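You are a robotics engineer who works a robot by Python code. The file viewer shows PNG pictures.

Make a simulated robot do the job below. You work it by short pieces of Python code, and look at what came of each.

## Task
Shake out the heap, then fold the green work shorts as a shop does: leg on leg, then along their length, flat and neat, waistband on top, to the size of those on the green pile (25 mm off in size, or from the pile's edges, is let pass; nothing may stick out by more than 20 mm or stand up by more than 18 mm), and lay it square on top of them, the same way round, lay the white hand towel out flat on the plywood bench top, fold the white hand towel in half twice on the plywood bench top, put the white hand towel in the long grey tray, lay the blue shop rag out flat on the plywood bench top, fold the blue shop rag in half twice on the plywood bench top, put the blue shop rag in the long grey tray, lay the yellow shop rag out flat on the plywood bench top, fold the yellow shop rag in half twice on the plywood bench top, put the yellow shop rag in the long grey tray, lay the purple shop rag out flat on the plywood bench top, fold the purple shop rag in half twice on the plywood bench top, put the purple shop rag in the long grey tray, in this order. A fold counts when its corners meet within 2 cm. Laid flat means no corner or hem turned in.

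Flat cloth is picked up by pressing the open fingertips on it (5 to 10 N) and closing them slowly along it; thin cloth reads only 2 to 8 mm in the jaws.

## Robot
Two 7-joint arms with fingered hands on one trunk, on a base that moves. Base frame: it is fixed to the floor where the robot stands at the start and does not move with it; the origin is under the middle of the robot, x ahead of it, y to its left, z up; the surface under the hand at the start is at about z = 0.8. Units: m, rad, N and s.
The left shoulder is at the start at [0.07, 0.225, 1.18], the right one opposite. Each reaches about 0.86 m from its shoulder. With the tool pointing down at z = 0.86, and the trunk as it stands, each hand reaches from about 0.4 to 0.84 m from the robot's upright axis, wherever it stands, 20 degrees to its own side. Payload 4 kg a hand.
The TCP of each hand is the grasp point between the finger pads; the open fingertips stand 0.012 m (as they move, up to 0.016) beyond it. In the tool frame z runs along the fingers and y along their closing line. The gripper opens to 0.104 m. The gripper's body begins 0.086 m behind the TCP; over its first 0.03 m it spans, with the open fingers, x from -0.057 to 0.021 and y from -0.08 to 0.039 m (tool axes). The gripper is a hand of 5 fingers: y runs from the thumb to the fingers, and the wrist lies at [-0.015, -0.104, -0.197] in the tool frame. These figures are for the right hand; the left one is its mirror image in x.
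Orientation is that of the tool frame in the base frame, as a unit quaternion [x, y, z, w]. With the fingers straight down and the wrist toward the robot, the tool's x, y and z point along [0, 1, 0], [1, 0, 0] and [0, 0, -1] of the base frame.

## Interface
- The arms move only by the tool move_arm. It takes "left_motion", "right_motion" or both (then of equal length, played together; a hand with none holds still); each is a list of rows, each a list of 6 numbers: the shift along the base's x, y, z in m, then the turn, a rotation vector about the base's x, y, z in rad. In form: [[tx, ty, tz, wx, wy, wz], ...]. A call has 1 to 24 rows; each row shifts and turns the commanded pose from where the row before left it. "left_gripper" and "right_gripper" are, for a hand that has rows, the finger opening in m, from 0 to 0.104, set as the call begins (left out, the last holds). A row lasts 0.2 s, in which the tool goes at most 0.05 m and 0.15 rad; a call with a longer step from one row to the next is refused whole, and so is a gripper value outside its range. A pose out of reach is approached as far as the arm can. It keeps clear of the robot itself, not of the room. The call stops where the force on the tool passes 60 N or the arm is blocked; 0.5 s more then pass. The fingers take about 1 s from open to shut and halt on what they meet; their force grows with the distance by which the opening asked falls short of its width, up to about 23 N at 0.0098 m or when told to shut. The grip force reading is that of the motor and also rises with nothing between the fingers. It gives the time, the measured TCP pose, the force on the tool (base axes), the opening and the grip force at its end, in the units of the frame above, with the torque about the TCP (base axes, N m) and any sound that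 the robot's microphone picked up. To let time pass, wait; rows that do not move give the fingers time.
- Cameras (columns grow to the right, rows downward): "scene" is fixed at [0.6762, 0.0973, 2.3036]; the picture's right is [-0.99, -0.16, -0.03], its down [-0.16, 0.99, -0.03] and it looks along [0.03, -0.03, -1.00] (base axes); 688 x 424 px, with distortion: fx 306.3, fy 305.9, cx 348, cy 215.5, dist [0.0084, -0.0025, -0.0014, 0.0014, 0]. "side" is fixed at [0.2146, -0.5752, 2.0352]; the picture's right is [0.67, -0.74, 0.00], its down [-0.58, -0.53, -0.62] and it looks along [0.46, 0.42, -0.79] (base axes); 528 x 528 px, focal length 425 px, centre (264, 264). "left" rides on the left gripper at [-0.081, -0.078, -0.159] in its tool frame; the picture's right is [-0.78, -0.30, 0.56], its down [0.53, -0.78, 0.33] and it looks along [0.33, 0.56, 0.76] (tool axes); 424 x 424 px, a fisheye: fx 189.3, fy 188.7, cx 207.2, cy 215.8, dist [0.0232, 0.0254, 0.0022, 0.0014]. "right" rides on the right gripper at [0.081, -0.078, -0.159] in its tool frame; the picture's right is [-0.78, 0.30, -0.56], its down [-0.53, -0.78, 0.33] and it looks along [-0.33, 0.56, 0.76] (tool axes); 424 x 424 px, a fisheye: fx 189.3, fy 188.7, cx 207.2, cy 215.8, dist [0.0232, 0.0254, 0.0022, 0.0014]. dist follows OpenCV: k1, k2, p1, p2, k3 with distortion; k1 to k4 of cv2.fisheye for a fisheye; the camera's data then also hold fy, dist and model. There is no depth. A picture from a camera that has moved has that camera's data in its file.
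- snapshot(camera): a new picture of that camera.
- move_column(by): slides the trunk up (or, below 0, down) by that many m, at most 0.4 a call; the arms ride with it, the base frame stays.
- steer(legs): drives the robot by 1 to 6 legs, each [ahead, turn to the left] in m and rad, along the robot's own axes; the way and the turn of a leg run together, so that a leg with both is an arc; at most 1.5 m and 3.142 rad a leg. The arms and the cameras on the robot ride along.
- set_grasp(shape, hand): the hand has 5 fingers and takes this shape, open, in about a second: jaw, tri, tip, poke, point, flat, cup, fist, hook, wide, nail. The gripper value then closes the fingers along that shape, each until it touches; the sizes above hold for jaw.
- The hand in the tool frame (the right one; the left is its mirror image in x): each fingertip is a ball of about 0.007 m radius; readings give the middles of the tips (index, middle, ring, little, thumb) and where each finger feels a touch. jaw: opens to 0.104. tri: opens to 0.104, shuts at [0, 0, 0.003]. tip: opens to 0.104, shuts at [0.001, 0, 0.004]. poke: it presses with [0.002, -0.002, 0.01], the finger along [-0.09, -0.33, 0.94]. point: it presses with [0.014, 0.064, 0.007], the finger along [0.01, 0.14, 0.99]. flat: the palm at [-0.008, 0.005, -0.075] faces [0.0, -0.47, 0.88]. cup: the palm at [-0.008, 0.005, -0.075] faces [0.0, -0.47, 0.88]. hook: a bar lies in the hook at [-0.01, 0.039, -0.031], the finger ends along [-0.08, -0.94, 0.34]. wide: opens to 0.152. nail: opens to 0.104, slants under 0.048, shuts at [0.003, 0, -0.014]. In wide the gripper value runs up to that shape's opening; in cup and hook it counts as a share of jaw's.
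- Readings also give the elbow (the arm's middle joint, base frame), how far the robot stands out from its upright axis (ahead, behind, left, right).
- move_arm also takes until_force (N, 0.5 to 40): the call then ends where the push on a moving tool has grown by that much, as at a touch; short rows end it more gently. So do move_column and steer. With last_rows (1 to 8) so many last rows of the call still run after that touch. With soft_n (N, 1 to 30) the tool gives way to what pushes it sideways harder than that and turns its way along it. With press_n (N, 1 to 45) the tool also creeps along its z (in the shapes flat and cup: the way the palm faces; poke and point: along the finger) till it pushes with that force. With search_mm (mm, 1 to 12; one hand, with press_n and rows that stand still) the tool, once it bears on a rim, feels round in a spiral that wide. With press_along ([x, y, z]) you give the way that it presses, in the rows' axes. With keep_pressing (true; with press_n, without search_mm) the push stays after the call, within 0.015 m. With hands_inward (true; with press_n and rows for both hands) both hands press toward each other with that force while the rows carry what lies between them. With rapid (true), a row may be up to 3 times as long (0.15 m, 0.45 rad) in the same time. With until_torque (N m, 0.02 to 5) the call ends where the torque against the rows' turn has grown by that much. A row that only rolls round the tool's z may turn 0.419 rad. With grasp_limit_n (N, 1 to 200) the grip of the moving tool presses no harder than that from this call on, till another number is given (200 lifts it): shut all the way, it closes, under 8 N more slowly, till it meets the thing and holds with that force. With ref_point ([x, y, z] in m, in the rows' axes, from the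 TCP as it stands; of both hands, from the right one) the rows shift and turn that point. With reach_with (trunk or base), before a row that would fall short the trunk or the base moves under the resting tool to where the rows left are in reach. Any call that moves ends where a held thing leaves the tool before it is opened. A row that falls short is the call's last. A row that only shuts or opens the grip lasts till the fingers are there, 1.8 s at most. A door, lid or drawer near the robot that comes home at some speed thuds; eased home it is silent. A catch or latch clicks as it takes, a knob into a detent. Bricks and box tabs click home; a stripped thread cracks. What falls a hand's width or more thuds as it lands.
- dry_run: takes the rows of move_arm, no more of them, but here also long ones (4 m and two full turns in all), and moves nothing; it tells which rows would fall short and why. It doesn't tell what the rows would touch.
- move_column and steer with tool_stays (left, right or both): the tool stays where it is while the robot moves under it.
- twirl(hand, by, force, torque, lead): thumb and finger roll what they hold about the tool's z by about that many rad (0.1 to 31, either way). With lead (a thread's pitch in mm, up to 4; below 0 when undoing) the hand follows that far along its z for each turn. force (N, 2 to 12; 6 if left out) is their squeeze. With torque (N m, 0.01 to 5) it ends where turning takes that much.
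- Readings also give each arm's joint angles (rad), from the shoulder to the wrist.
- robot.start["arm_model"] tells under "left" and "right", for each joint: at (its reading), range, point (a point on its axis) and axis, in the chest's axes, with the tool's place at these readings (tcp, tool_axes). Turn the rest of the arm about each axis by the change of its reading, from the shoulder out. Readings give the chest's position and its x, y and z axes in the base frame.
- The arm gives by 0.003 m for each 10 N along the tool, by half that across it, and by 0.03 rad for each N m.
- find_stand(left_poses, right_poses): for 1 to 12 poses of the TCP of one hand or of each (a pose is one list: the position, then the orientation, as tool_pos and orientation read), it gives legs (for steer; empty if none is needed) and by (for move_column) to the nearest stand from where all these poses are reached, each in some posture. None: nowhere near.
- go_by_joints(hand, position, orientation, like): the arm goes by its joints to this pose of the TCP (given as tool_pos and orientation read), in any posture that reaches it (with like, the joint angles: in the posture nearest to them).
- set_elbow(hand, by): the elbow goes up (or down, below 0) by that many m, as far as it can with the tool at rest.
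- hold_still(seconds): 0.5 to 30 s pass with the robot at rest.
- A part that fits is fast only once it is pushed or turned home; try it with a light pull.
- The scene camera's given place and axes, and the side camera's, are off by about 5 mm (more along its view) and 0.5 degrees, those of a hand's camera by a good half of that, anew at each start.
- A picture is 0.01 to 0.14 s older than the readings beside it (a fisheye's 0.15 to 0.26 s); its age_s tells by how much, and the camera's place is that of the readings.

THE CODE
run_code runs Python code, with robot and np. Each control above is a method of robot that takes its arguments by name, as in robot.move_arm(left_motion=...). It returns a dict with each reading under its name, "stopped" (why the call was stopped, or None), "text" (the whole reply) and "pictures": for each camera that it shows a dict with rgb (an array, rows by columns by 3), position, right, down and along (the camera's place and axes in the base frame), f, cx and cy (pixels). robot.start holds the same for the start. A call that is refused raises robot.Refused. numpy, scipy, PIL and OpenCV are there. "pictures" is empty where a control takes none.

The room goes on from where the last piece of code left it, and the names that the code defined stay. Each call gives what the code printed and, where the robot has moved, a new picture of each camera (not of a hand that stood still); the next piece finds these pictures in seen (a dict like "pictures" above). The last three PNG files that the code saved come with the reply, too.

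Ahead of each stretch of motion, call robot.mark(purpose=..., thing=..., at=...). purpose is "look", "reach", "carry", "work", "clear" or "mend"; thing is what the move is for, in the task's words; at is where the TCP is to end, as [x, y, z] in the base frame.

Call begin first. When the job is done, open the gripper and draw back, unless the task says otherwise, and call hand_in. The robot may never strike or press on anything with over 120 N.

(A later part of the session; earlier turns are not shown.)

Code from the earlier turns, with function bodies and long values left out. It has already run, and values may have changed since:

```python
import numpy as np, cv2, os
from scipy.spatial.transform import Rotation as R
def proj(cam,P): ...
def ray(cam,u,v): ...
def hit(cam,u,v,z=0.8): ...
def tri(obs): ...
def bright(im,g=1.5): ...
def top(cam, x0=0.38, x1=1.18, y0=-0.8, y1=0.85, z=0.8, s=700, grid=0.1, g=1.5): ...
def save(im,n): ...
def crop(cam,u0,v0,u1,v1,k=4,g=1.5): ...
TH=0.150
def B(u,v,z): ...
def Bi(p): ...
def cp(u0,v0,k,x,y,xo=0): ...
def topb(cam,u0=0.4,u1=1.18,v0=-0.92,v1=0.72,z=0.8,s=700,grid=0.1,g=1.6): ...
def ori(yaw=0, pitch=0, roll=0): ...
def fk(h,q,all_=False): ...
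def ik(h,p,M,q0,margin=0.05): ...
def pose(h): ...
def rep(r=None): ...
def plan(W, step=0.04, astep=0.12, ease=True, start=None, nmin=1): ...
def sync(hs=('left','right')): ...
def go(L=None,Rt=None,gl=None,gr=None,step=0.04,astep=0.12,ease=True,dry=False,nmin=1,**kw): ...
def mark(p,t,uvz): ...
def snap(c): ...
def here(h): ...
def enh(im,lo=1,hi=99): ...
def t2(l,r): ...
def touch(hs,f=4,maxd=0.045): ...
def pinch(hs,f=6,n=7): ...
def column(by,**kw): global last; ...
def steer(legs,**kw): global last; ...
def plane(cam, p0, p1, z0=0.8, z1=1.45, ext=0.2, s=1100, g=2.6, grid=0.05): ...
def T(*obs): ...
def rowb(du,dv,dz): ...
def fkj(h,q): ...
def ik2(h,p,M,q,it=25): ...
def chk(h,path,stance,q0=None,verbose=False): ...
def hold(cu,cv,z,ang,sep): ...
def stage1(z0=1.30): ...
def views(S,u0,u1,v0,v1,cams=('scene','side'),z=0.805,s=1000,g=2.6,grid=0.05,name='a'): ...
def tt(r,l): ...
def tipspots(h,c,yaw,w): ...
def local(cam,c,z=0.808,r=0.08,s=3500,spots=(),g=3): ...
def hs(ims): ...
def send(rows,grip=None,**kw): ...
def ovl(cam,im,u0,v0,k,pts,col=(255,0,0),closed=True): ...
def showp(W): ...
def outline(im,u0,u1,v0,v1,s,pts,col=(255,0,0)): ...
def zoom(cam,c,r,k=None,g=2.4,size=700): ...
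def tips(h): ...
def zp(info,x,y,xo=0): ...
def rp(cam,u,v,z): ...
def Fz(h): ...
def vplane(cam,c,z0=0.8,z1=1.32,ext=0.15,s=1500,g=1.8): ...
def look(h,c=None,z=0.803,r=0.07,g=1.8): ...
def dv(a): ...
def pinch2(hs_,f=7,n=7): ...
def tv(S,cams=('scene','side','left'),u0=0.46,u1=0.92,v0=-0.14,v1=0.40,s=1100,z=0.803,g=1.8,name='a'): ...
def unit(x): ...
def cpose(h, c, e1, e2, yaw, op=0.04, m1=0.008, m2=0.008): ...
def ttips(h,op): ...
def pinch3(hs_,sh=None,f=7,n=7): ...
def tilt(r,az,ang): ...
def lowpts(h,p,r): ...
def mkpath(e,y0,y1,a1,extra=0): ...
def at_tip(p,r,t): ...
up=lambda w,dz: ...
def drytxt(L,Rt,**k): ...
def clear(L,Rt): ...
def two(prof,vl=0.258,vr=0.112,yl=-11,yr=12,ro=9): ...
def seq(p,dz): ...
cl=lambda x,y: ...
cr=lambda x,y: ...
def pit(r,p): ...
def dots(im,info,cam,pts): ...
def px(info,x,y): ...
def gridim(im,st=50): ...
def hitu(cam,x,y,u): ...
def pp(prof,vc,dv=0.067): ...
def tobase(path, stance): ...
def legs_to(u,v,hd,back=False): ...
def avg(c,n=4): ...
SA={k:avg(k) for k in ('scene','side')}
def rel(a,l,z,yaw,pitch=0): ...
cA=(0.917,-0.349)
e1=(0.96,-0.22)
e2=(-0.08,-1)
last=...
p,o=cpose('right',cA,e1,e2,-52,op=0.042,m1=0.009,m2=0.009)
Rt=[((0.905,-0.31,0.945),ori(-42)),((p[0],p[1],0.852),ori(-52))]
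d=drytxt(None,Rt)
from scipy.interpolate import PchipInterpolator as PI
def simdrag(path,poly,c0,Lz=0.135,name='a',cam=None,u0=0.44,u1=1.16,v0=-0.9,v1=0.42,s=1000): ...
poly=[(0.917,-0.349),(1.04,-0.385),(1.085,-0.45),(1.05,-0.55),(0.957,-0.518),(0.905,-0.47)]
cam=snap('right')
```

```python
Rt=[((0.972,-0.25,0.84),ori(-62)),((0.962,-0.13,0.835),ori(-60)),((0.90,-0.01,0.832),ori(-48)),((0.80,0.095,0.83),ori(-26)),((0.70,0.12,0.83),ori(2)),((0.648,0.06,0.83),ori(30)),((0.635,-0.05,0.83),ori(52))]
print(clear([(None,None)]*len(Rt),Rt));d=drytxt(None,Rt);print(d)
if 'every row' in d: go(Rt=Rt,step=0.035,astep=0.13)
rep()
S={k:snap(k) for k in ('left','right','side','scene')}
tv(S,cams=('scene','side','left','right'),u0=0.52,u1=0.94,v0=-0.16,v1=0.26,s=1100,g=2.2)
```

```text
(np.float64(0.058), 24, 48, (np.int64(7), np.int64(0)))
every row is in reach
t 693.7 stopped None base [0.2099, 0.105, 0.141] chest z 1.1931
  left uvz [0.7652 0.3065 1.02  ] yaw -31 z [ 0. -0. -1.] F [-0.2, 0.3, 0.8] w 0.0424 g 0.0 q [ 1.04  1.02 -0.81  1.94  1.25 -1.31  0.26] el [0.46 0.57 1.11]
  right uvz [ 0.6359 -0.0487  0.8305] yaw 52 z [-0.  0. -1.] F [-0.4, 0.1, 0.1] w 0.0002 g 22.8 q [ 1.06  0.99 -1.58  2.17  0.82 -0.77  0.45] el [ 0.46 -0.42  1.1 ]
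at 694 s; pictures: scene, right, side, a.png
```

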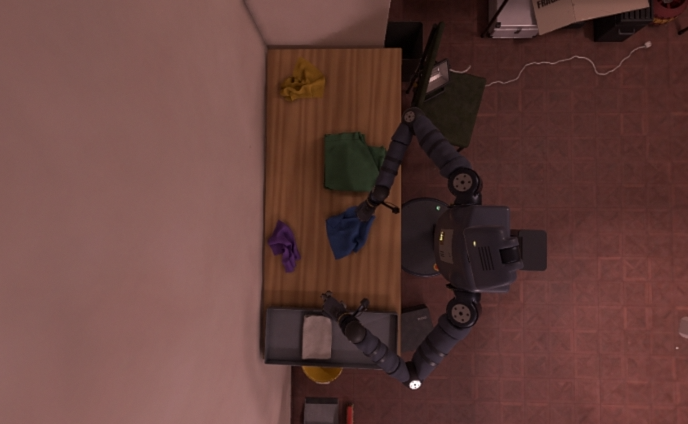

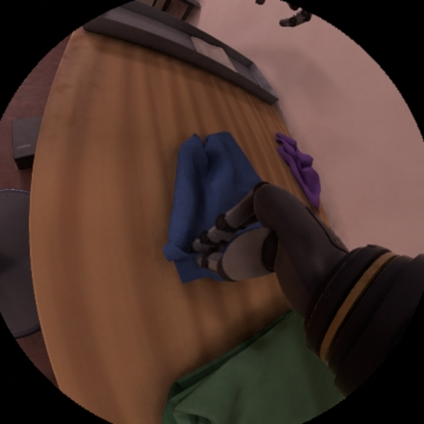

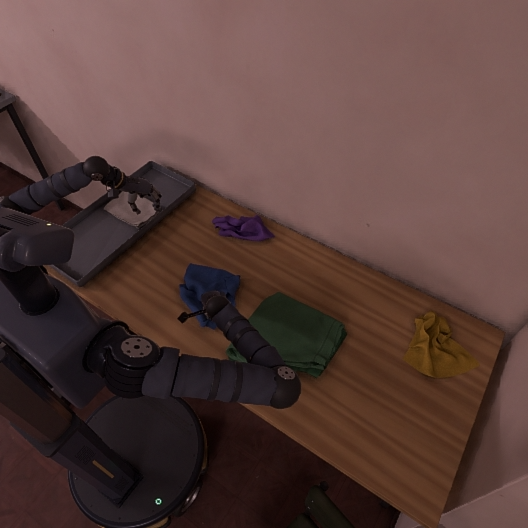

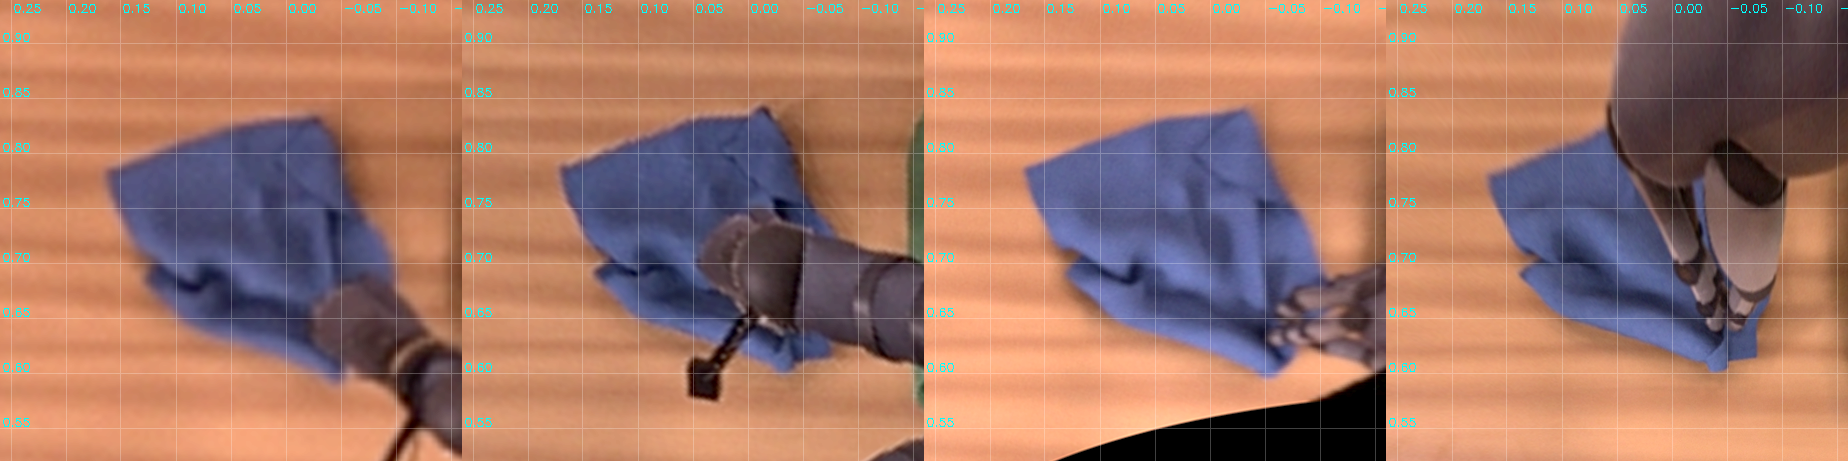

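```python
cB=(0.785,0.166);f1=(-0.93,-0.37);f2=(0.34,-0.94)
p,o=cpose('left',cB,f1,f2,-105,op=0.042,m1=0.009,m2=0.009);print(p,o)
mark('reach','blue shop rag',(p[0],p[1],0.815))
L=[((0.775,0.20,0.93),ori(-78)),((p[0],p[1],0.855),ori(-105))]
d=drytxt(L,None);print(d,clear(L,[(None,None)]*2))
if 'every row' in d: go(L,step=0.045,astep=0.14)
rep()
cam=snap('left');cr=snap('right')
save(hs([local(cam,(0.72,0.10),z=0.803,r=0.1,s=3800,spots=[x[:2] for x in tips('left')[[0,1,4]]],g=2.6),cv2.resize(bright(cam['rgb'],2.2),None,fx=1.8,fy=1.8)]),'a')
save(zoom(cr,(0.69,0.10,0.81),60,g=2.8,size=800)[0],'b')
```

```text
[0.77245181 0.12716368] [0.02502213 0.03146235]
every row is in reach (np.float64(0.133), 22, 23, (np.int64(5), np.int64(5)))
t 696.4 stopped None base [0.2099, 0.105, 0.141] chest z 1.1932
  left uvz [0.7714 0.1268 0.8555] yaw -105 z [ 0. -0. -1.] F [-0.1, 0.3, -0.2] w 0.0424 g 0.1 q [ 1.    0.4  -1.02  1.26  1.58 -1.4  -1.17] el [0.56 0.4  1.03]
  right uvz [ 0.6344 -0.0478  0.8302] yaw 52 z [-0.    0.01 -1.  ] F [-0.7, -0.4, 0.8] w 0.0002 g 22.8 q [ 1.06  0.99 -1.58  2.17  0.82 -0.77  0.45] el [ 0.46 -0.42  1.1 ]
at 696 s; pictures: scene, left, side, a.png, b.png
```

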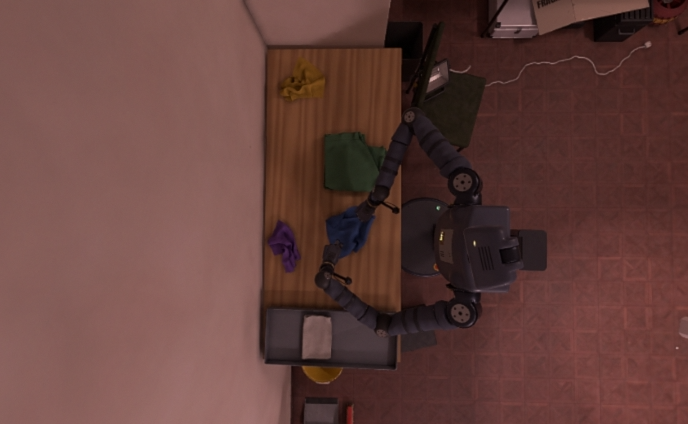

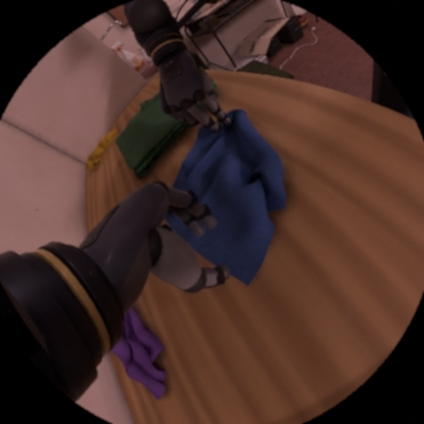

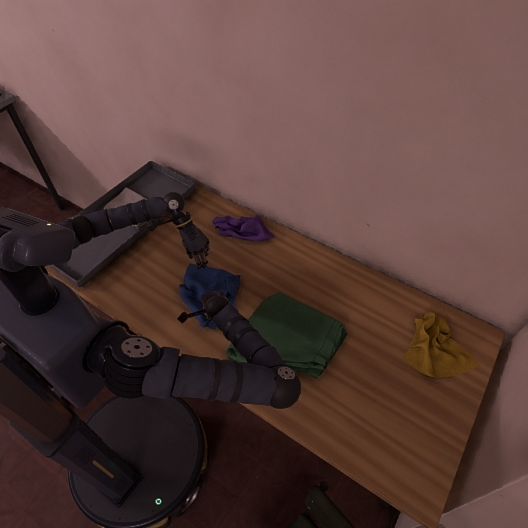

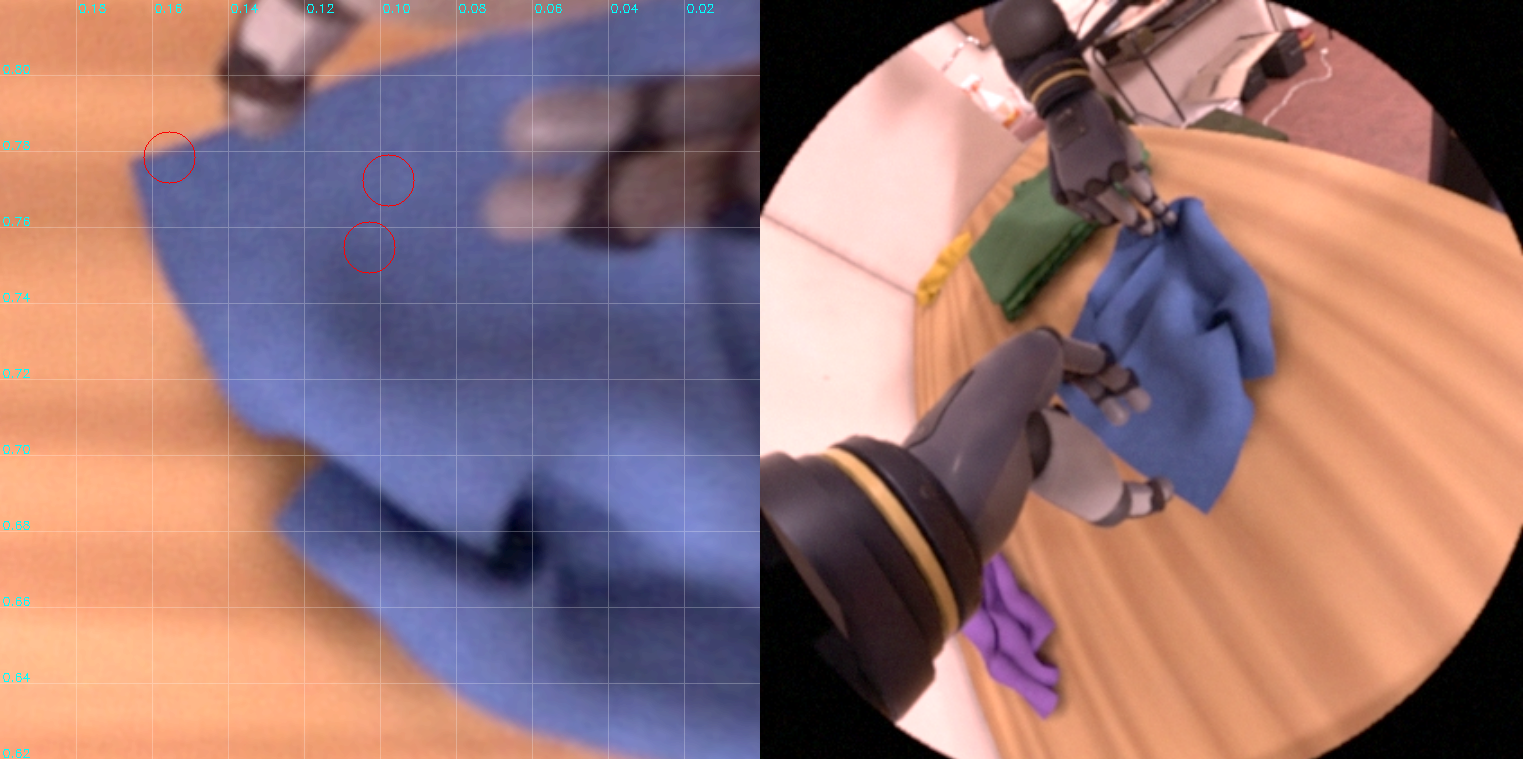

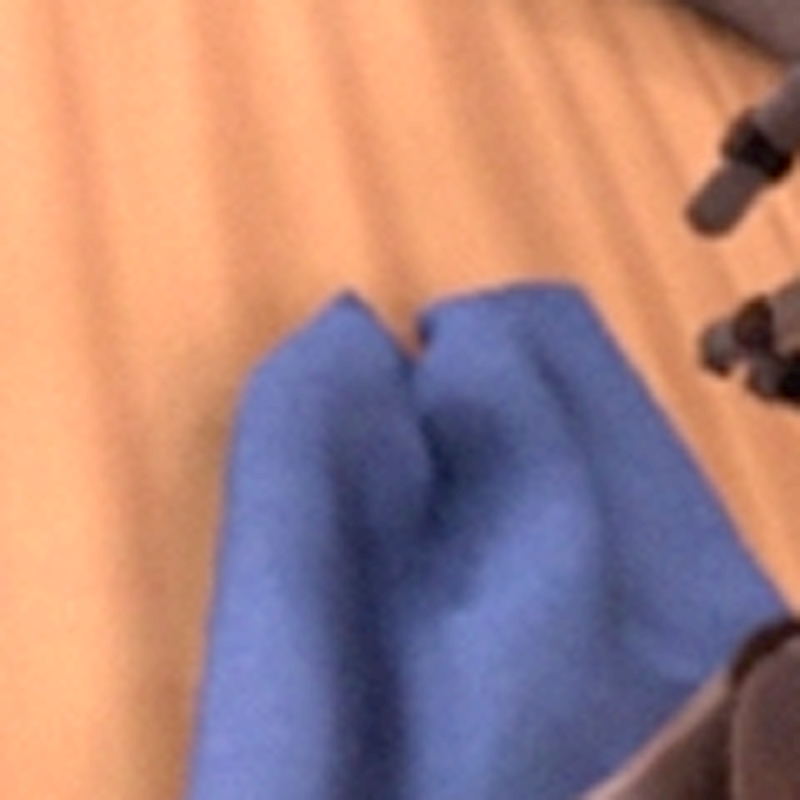

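```python
SB={k:avg(k,3) for k in ('left','right','side','scene')}
im1,i1=zoom(SB['left'],(0.69,0.06,0.81),62,g=3.0,size=900)
im2,i2=zoom(S['left'],(0.72,0.04,0.81),45,g=3.0,size=900)
save(hs([gridim(im1),im2]),'a')
im3,i3=zoom(S['side'],(0.72,0.04,0.81),42,g=3.0,size=900);im4,i4=zoom(SB['right'],(0.69,0.04,0.81),90,g=3.0,size=900)
save(hs([im3,gridim(im4)]),'b')
```

```text
at 696 s; pictures: a.png, b.png
```

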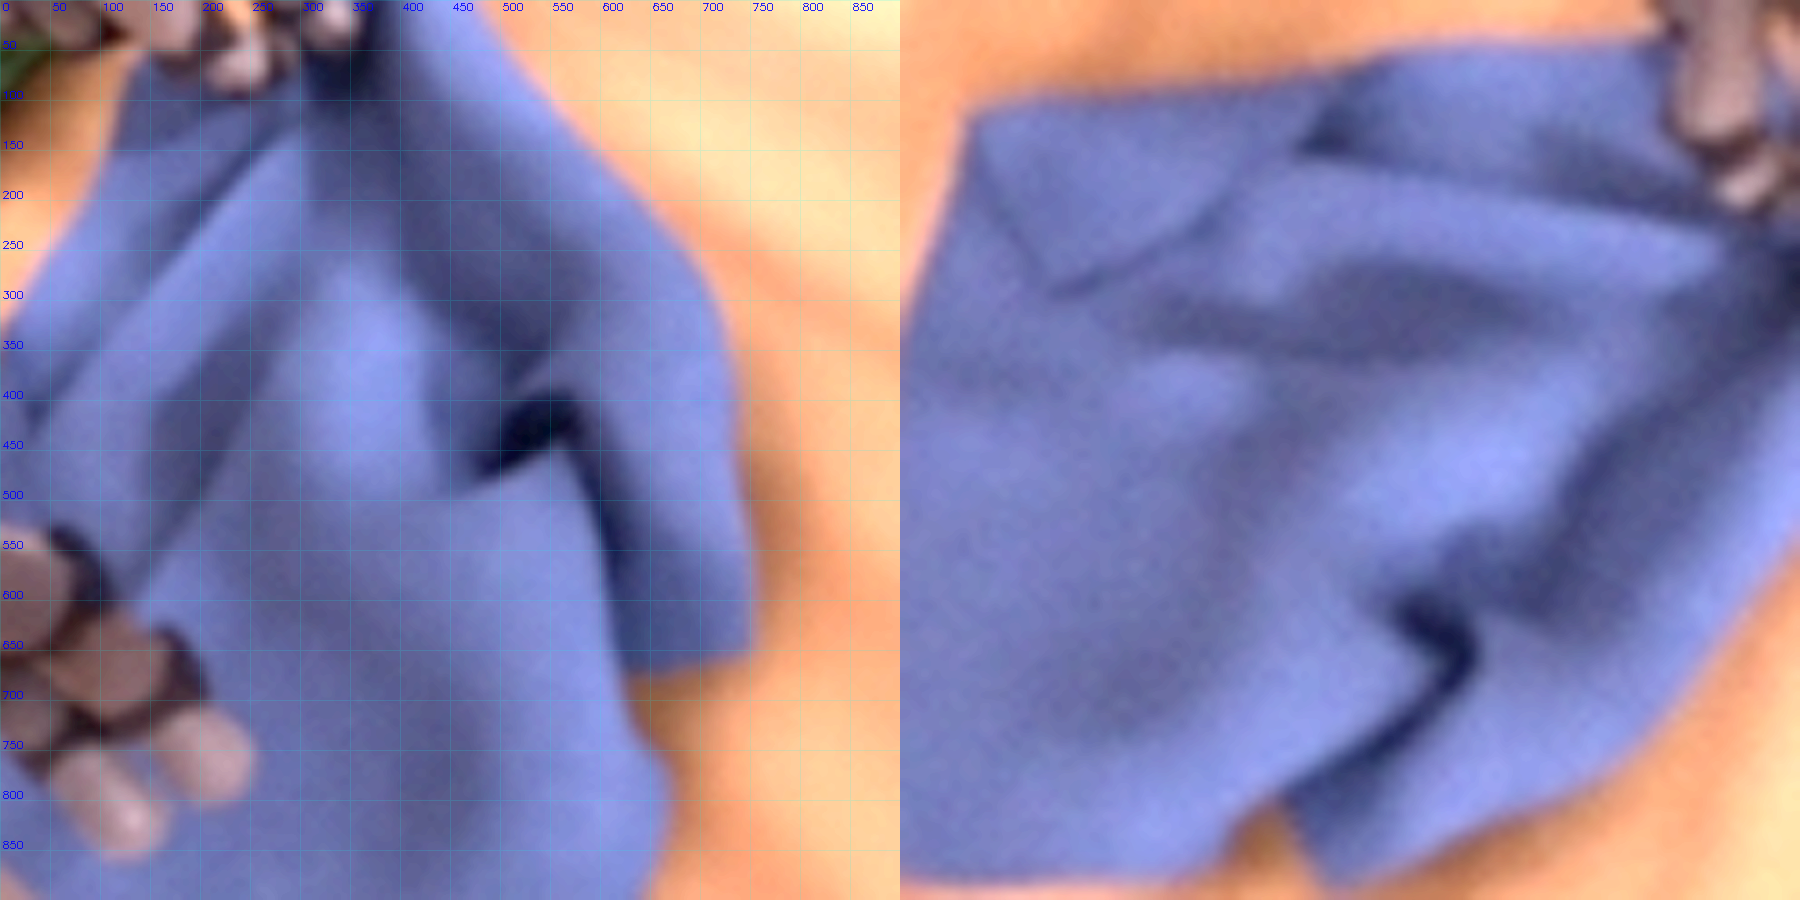

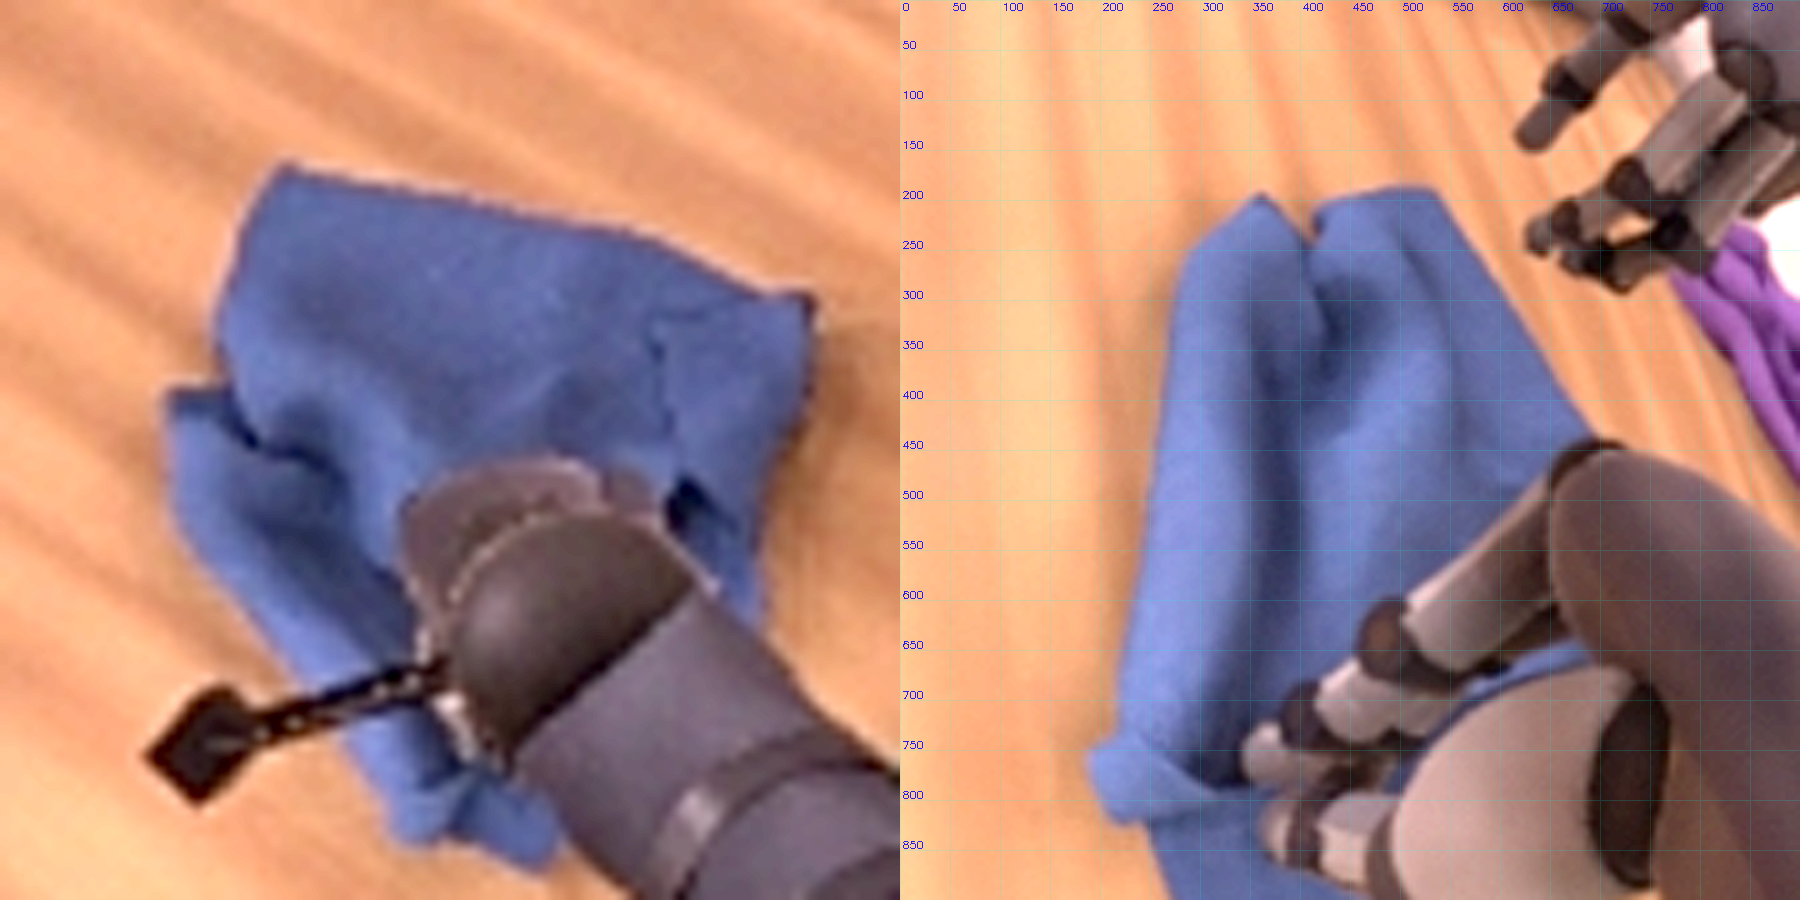

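```python
print('tip',T((SB['left'],*px(i1,752,652)),(SB['right'],*px(i4,362,193))),T((SB['left'],*px(i1,752,652)),(S['side'],*px(i3,165,392))),T((S['left'],*px(i2,432,892)),(SB['left'],*px(i1,752,652))))
print('B',T((S['left'],*proj(S['left'],B(0.785,0.166,0.803)[None])[0]),(SB['right'],*px(i4,535,190))))
print('C',T((S['left'],*px(i2,148,298)),(S['side'],*px(i3,652,320))))
print('Cfold',T((S['left'],*px(i2,68,118)),(S['side'],*px(i3,815,297))))
print('A',T((SB['right'],*proj(SB['right'],B(0.614,-0.076,0.803)[None])[0]),(S['side'],*px(i3,548,868))))
SO=robot.start['pictures']
save(hs([topb(S[k],0.57,0.87,-0.11,0.19,z=0.812,s=2600,g=3.0,grid=0.05) for k in ('left','scene')]),'a')
save(zoom(SB['left'],(0.66,0.04,0.81),70,g=3.2,size=1000)[0],'b')
```

```text
tip (array([0.6833, 0.1321, 0.8117]), array([0., 0.])) (array([0.6845, 0.1334, 0.8155]), array([0.0007, 0.0007])) (array([0.6874, 0.1446, 0.839 ]), array([0.0002, 0.0002]))
B (array([0.7827, 0.1677, 0.8042]), array([0.0021, 0.0021]))
C (array([0.8001, 0.0208, 0.8088]), array([0.0011, 0.0011]))
Cfold (array([ 0.8354, -0.0218,  0.8149]), array([0.0004, 0.0004]))
A (array([ 0.6175, -0.0759,  0.8009]), array([0.0022, 0.0022]))
at 696 s; pictures: a.png, b.png
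```

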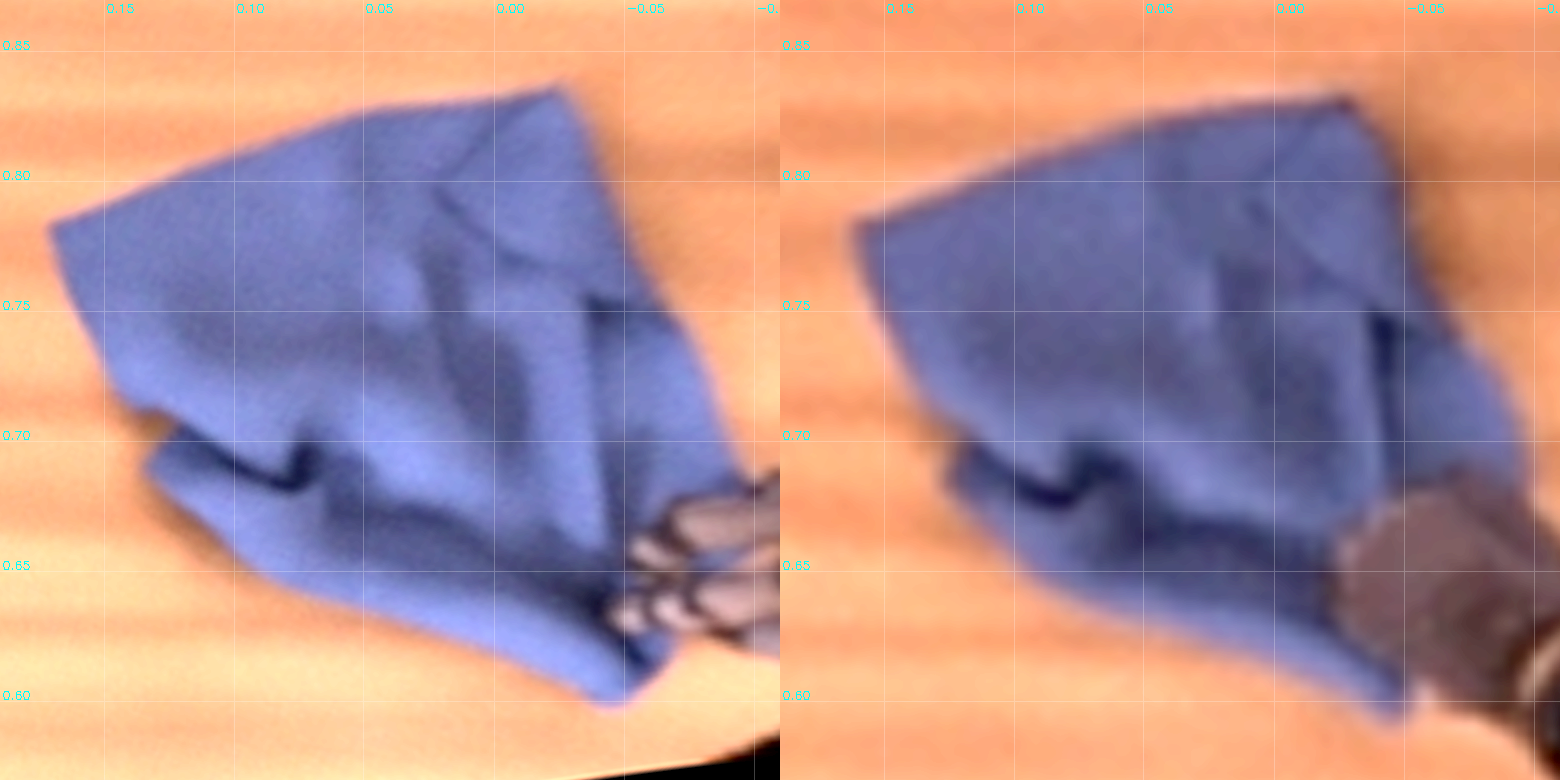

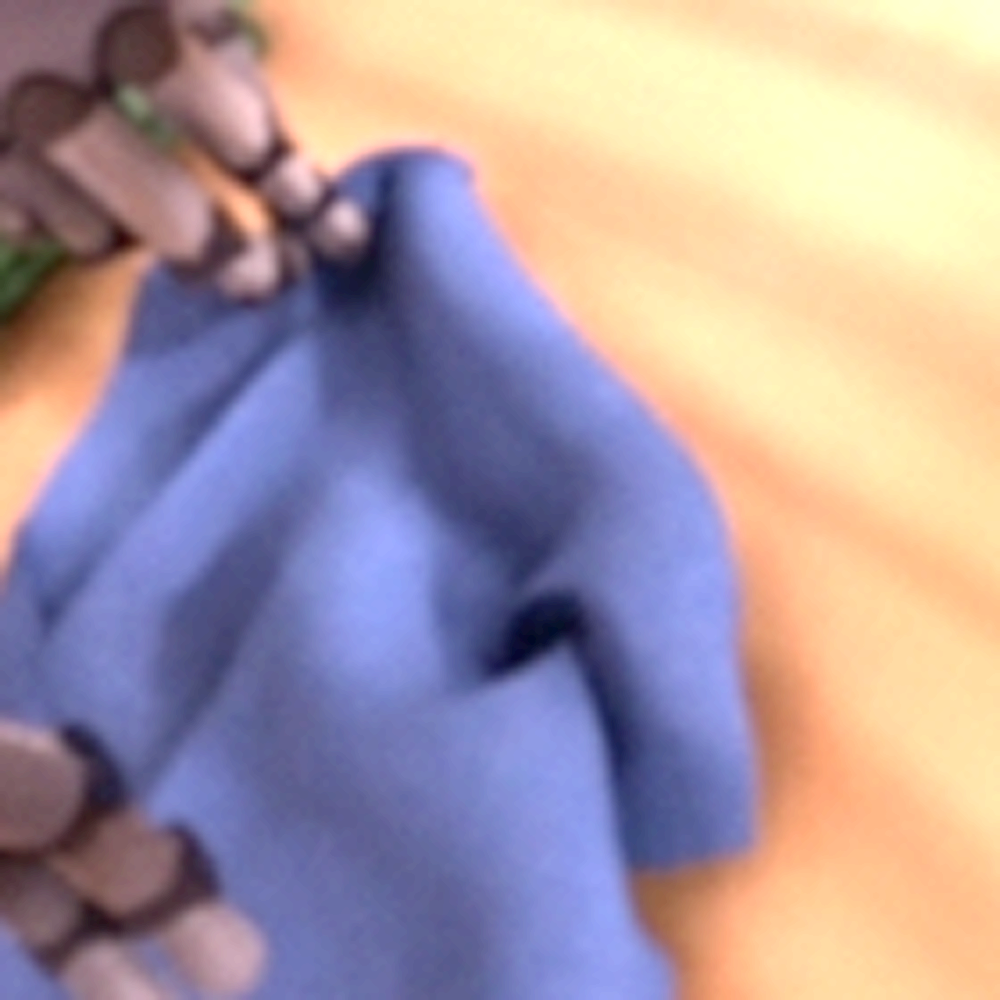

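```python
go(L=[((0.764,0.1255,0.816),ori(-108))],step=0.02)
pinch3('left',{'left':(-0.001,-0.003)},f=7,n=7)
mark('work','blue shop rag',(0.825,0.165,1.04))
L=[((0.772,0.13,0.86),ori(-112)),((0.81,0.155,1.04),ori(-124))]
Rt=[((0.635,-0.048,0.865),ori(52)),((0.633,-0.022,1.04),ori(48))]
d=drytxt(L,Rt);print(d,clear(L,Rt))
if 'every row' in d: go(L,Rt,step=0.035)
rep()
S={k:snap(k) for k in ('left','right','side','scene')}
save(hs([cv2.resize(bright(S[k]['rgb'],2.2),None,fx=1.6,fy=1.6) for k in ('left','right')]+[zoom(S['side'],(0.72,0.06,0.96),70,g=2.6,size=678)[0]]),'a')
```

```text
press {'left': 0.8114} {'left': 3.47} {'left': [0.808, 0.8073, 0.8088]}
 shut {'left': ([0.7623, 0.1209, 0.813], 0.0027, 0.0)}
every row is in reach (np.float64(0.122), 0, 13, (np.int64(5), np.int64(5)))
STOP stopped in row 6 (left hand): the force on the tool passed its limit at 103 N (the readings are from after the stop); the commanded pose is now the measured one
t 702.3 stopped stopped in row 6 (left hand): the force on the tool passed its limit at 103 N (the readings are from after the stop); the commanded pose is now the measured one base [0.2099, 0.105, 0.141] chest z 1.1905
  left uvz [0.786  0.1408 0.9187] yaw -116 z [ 0.01 -0.   -1.  ] F [-0.5, -1.1, 0.2] w 0.0 g 23.1 q [ 1.14  0.36 -1.    1.16  1.67 -1.61 -1.33] el [0.59 0.39 1.07]
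  right uvz [ 0.6355 -0.043   0.9215] yaw 51 z [-0.    0.01 -1.  ] F [-0.3, 0.5, -0.4] w 0.0002 g 22.6 q [ 1.24  1.01 -1.48  2.3   1.04 -0.95  0.49] el [ 0.47 -0.42  1.13]
at 703 s; hardest force stop 103 N; pictures: scene, right, left, side
```

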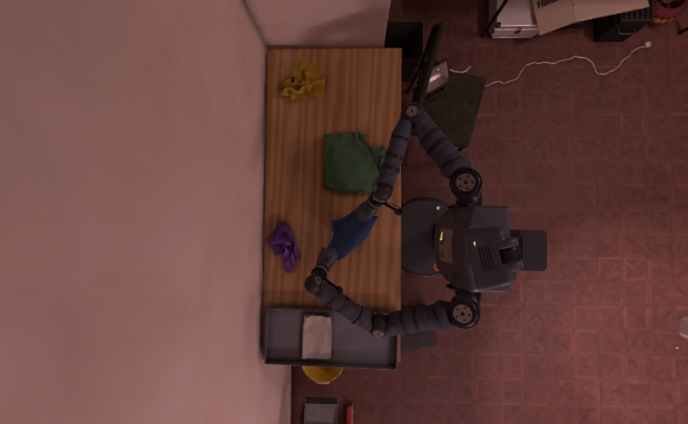

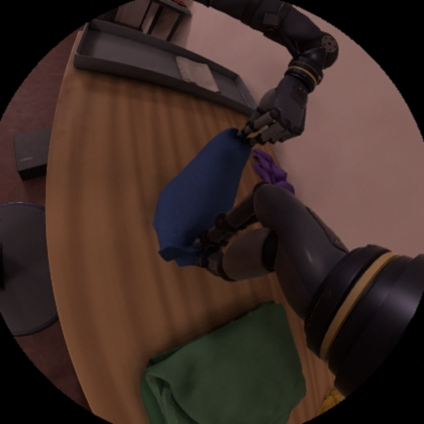

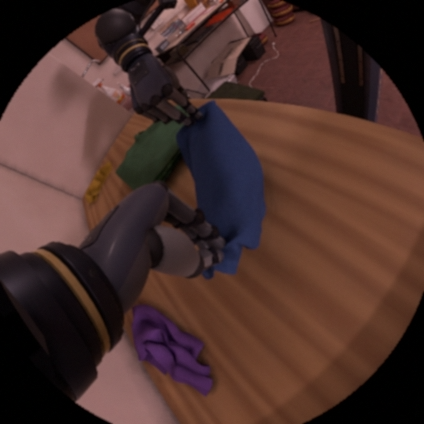

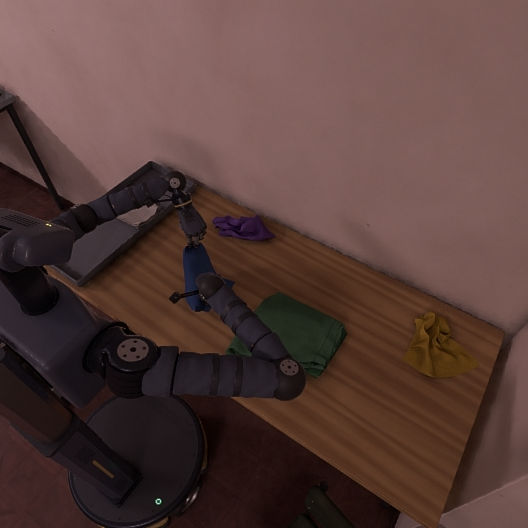

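```python
def camgap_now(h):
    s=1 if h=='right' else -1;p,r=pose(h);c=p+r.apply([0.081*s,-0.078,-0.159]);w=p+r.apply([-0.015*s,-0.104,-0.197]);e=np.array(last[h+'_elbow'])
    d=unit(e-w);t=np.clip((c-w)@d,0,0.3);return round(float(np.linalg.norm(c-w-t*d)),4),round(float(t),3)
print(camgap_now('left'),camgap_now('right'))
S={k:snap(k) for k in ('left','right','side','scene')}
save(hs([zoom(S['right'],(0.78,0.25,1.08),70,g=2.6,size=700)[0],zoom(S['side'],(0.78,0.25,1.08),45,g=2.6,size=700)[0]]),'a')
save(hs([zoom(S['left'],(0.70,0.05,0.9),110,g=2.6,size=700)[0],zoom(S['right'],(0.70,0.05,0.9),110,g=2.6,size=700)[0]]),'b')
```

```text
(0.0441, 0.097) (0.1065, 0.0)
at 703 s; pictures: a.png, b.png
```

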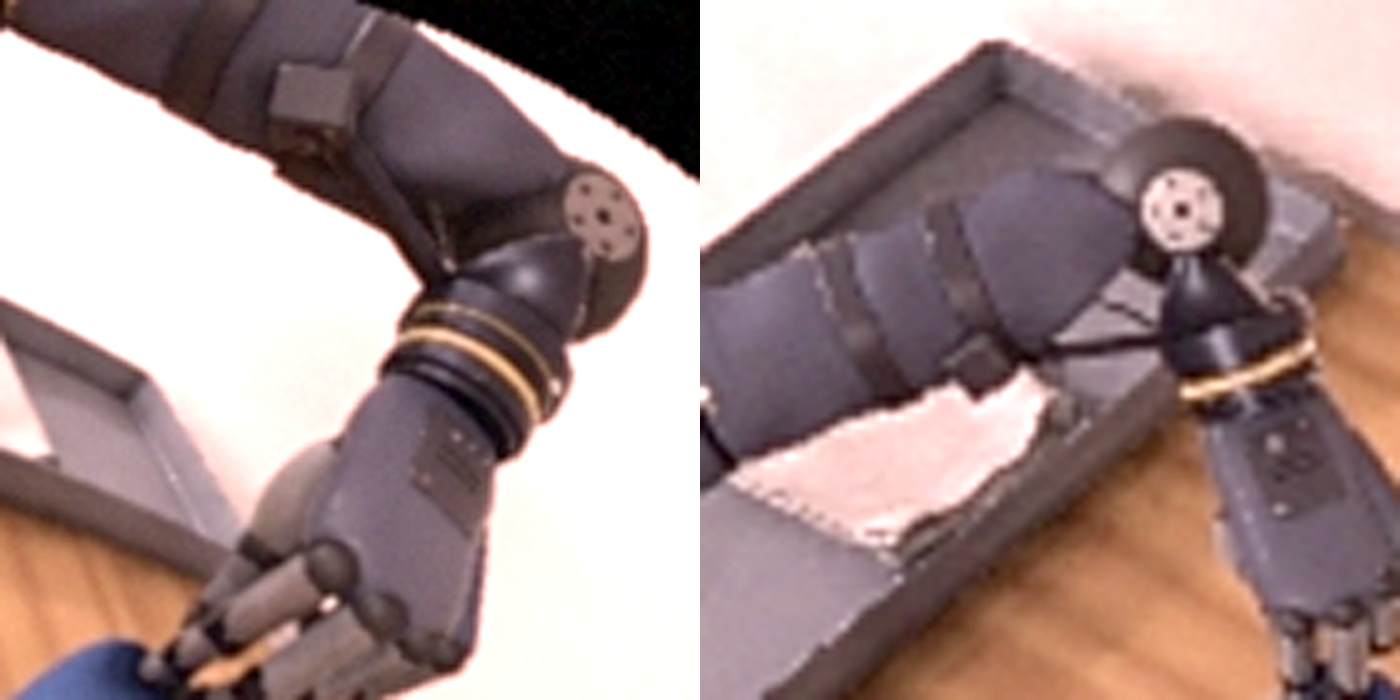

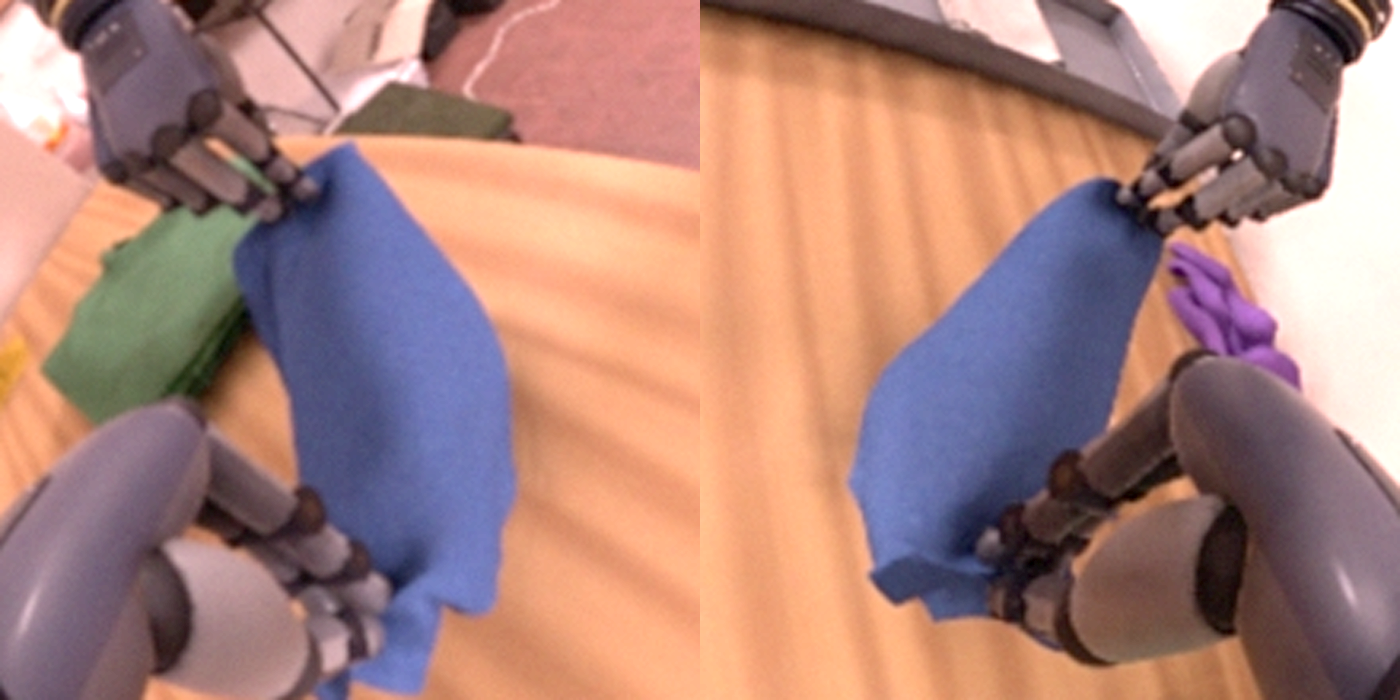

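```python
def selfgap(h,path,stance=None,q0=None):
    # least distance of the hand camera from its own forearm axis along a path (contact at about 0.044)
    if stance is None:
        x,y,h0=last['robot x, y, heading'];c0=Bi([x,y,0]);stance=(c0[0],c0[1],np.degrees(h0-TH),last['chest position'][2])
    su,sv,hd,cz=stance;Rc=R.from_euler('z',TH+np.radians(hd));c=B(su,sv,cz);s_=1 if h=='right' else -1
    q=np.array(q0 if q0 is not None else last[h+'_joint angles']);P,N,_,_=fkj(h,q);r0=R.from_matrix(N);out=[]
    for p,r in path:
        p1=P if p is None else Rc.inv().apply(B(*p)-c);r1=r0 if r is None else Rc.inv()*r;dr=(r1*r0.inv()).as_rotvec()
        n=int(max(np.linalg.norm(p1-P)/0.04,np.linalg.norm(dr)/0.15))+1;m=9
        for s in np.arange(1,n+1)/n:
            rr=R.from_rotvec(s*dr)*r0;pp_=P+s*(p1-P);q,e,pts=ik2(h,pp_,rr.as_matrix(),q)
            cm=pp_+rr.apply([0.081*s_,-0.078,-0.159]);w=pts[5];d=unit(pts[3]-w);t=np.clip((cm-w)@d,0,0.3);m=min(m,np.linalg.norm(cm-w-t*d))
        P=p1;r0=r1;out.append(round(float(m),3))
    return out
def check(L,Rt,lim=0.068):
    d=drytxt(L,Rt);ok='every row' in d;msg=[d]
    for h,w in (('left',L),('right',Rt)):
        if w: g=selfgap(h,w);msg.append('%s cam/forearm %s'%(h,g));ok&=min(g)>=lim
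    n=len(L or Rt);c=clear(L or [(None,None)]*n,Rt or [(None,None)]*n);msg.append('hands %.3f'%c[0]);ok&=c[0]>0.008
    print(' | '.join(msg));return bool(ok)
sync()
L=[((0.775,0.145,0.92),ori(-92)),((0.765,0.185,0.98),ori(-82)),((0.76,0.195,1.04),ori(-80))]
Rt=[((0.64,-0.043,0.925),ori(54)),((0.668,-0.04,0.98),ori(64)),((0.68,-0.04,1.04),ori(68))]
print(check(L,Rt))
```

```text
every row is in reach | left cam/forearm [0.059, 0.089, 0.094] | right cam/forearm [0.107, 0.107, 0.107] | hands 0.141
False
at 703 s; pictures: scene, side
```

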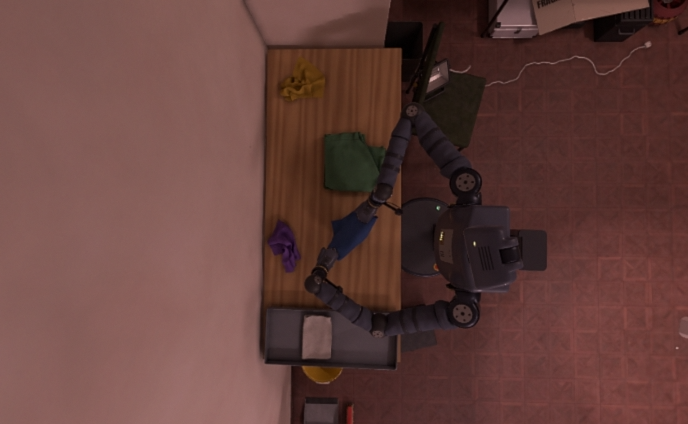

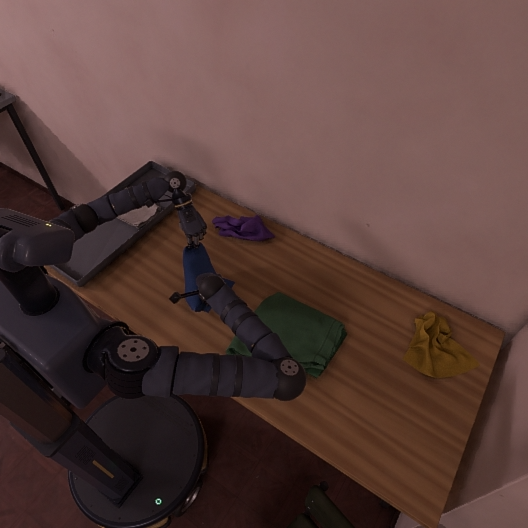

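```python
mark('mend','blue shop rag',(0.76,0.195,1.04))
go(L,Rt,step=0.03,astep=0.11)
rep();print(camgap_now('left'),camgap_now('right'))
S={k:snap(k) for k in ('left','right','side','scene')}
save(hs([zoom(S['left'],(0.72,0.08,0.98),110,g=2.6,size=650)[0],zoom(S['right'],(0.72,0.08,0.98),110,g=2.6,size=650)[0],zoom(S['side'],(0.72,0.08,0.96),60,g=2.6,size=650)[0]]),'a')
save(topb(S['scene'],0.55,0.9,-0.1,0.26,z=0.95,s=2000,g=2.4,grid=0.05),'b')
```

```text
STOP stopped in row 7 (left hand): the force on the tool passed its limit at 118 N (the readings are from after the stop); the commanded pose is now the measured one
t 704.9 stopped stopped in row 7 (left hand): the force on the tool passed its limit at 118 N (the readings are from after the stop); the commanded pose is now the measured one base [0.2099, 0.105, 0.141] chest z 1.1919
  left uvz [0.7706 0.157  0.936 ] yaw -88 z [-0.  0. -1.] F [0.3, -0.7, 0.3] w 0.0 g 23.3 q [ 1.04  0.56 -0.94  1.52  1.54 -1.38 -0.76] el [0.55 0.45 1.06]
  right uvz [ 0.6473 -0.0413  0.9383] yaw 57 z [ 0. -0. -1.] F [0.8, 0.4, 0.0] w 0.0002 g 23.1 q [ 1.3   0.99 -1.46  2.23  1.21 -0.94  0.28] el [ 0.48 -0.42  1.14]
(0.0861, 0.063) (0.1065, 0.0)
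at 705 s; hardest force stop 118 N; pictures: scene, right, left, side, a.png, b.png
```

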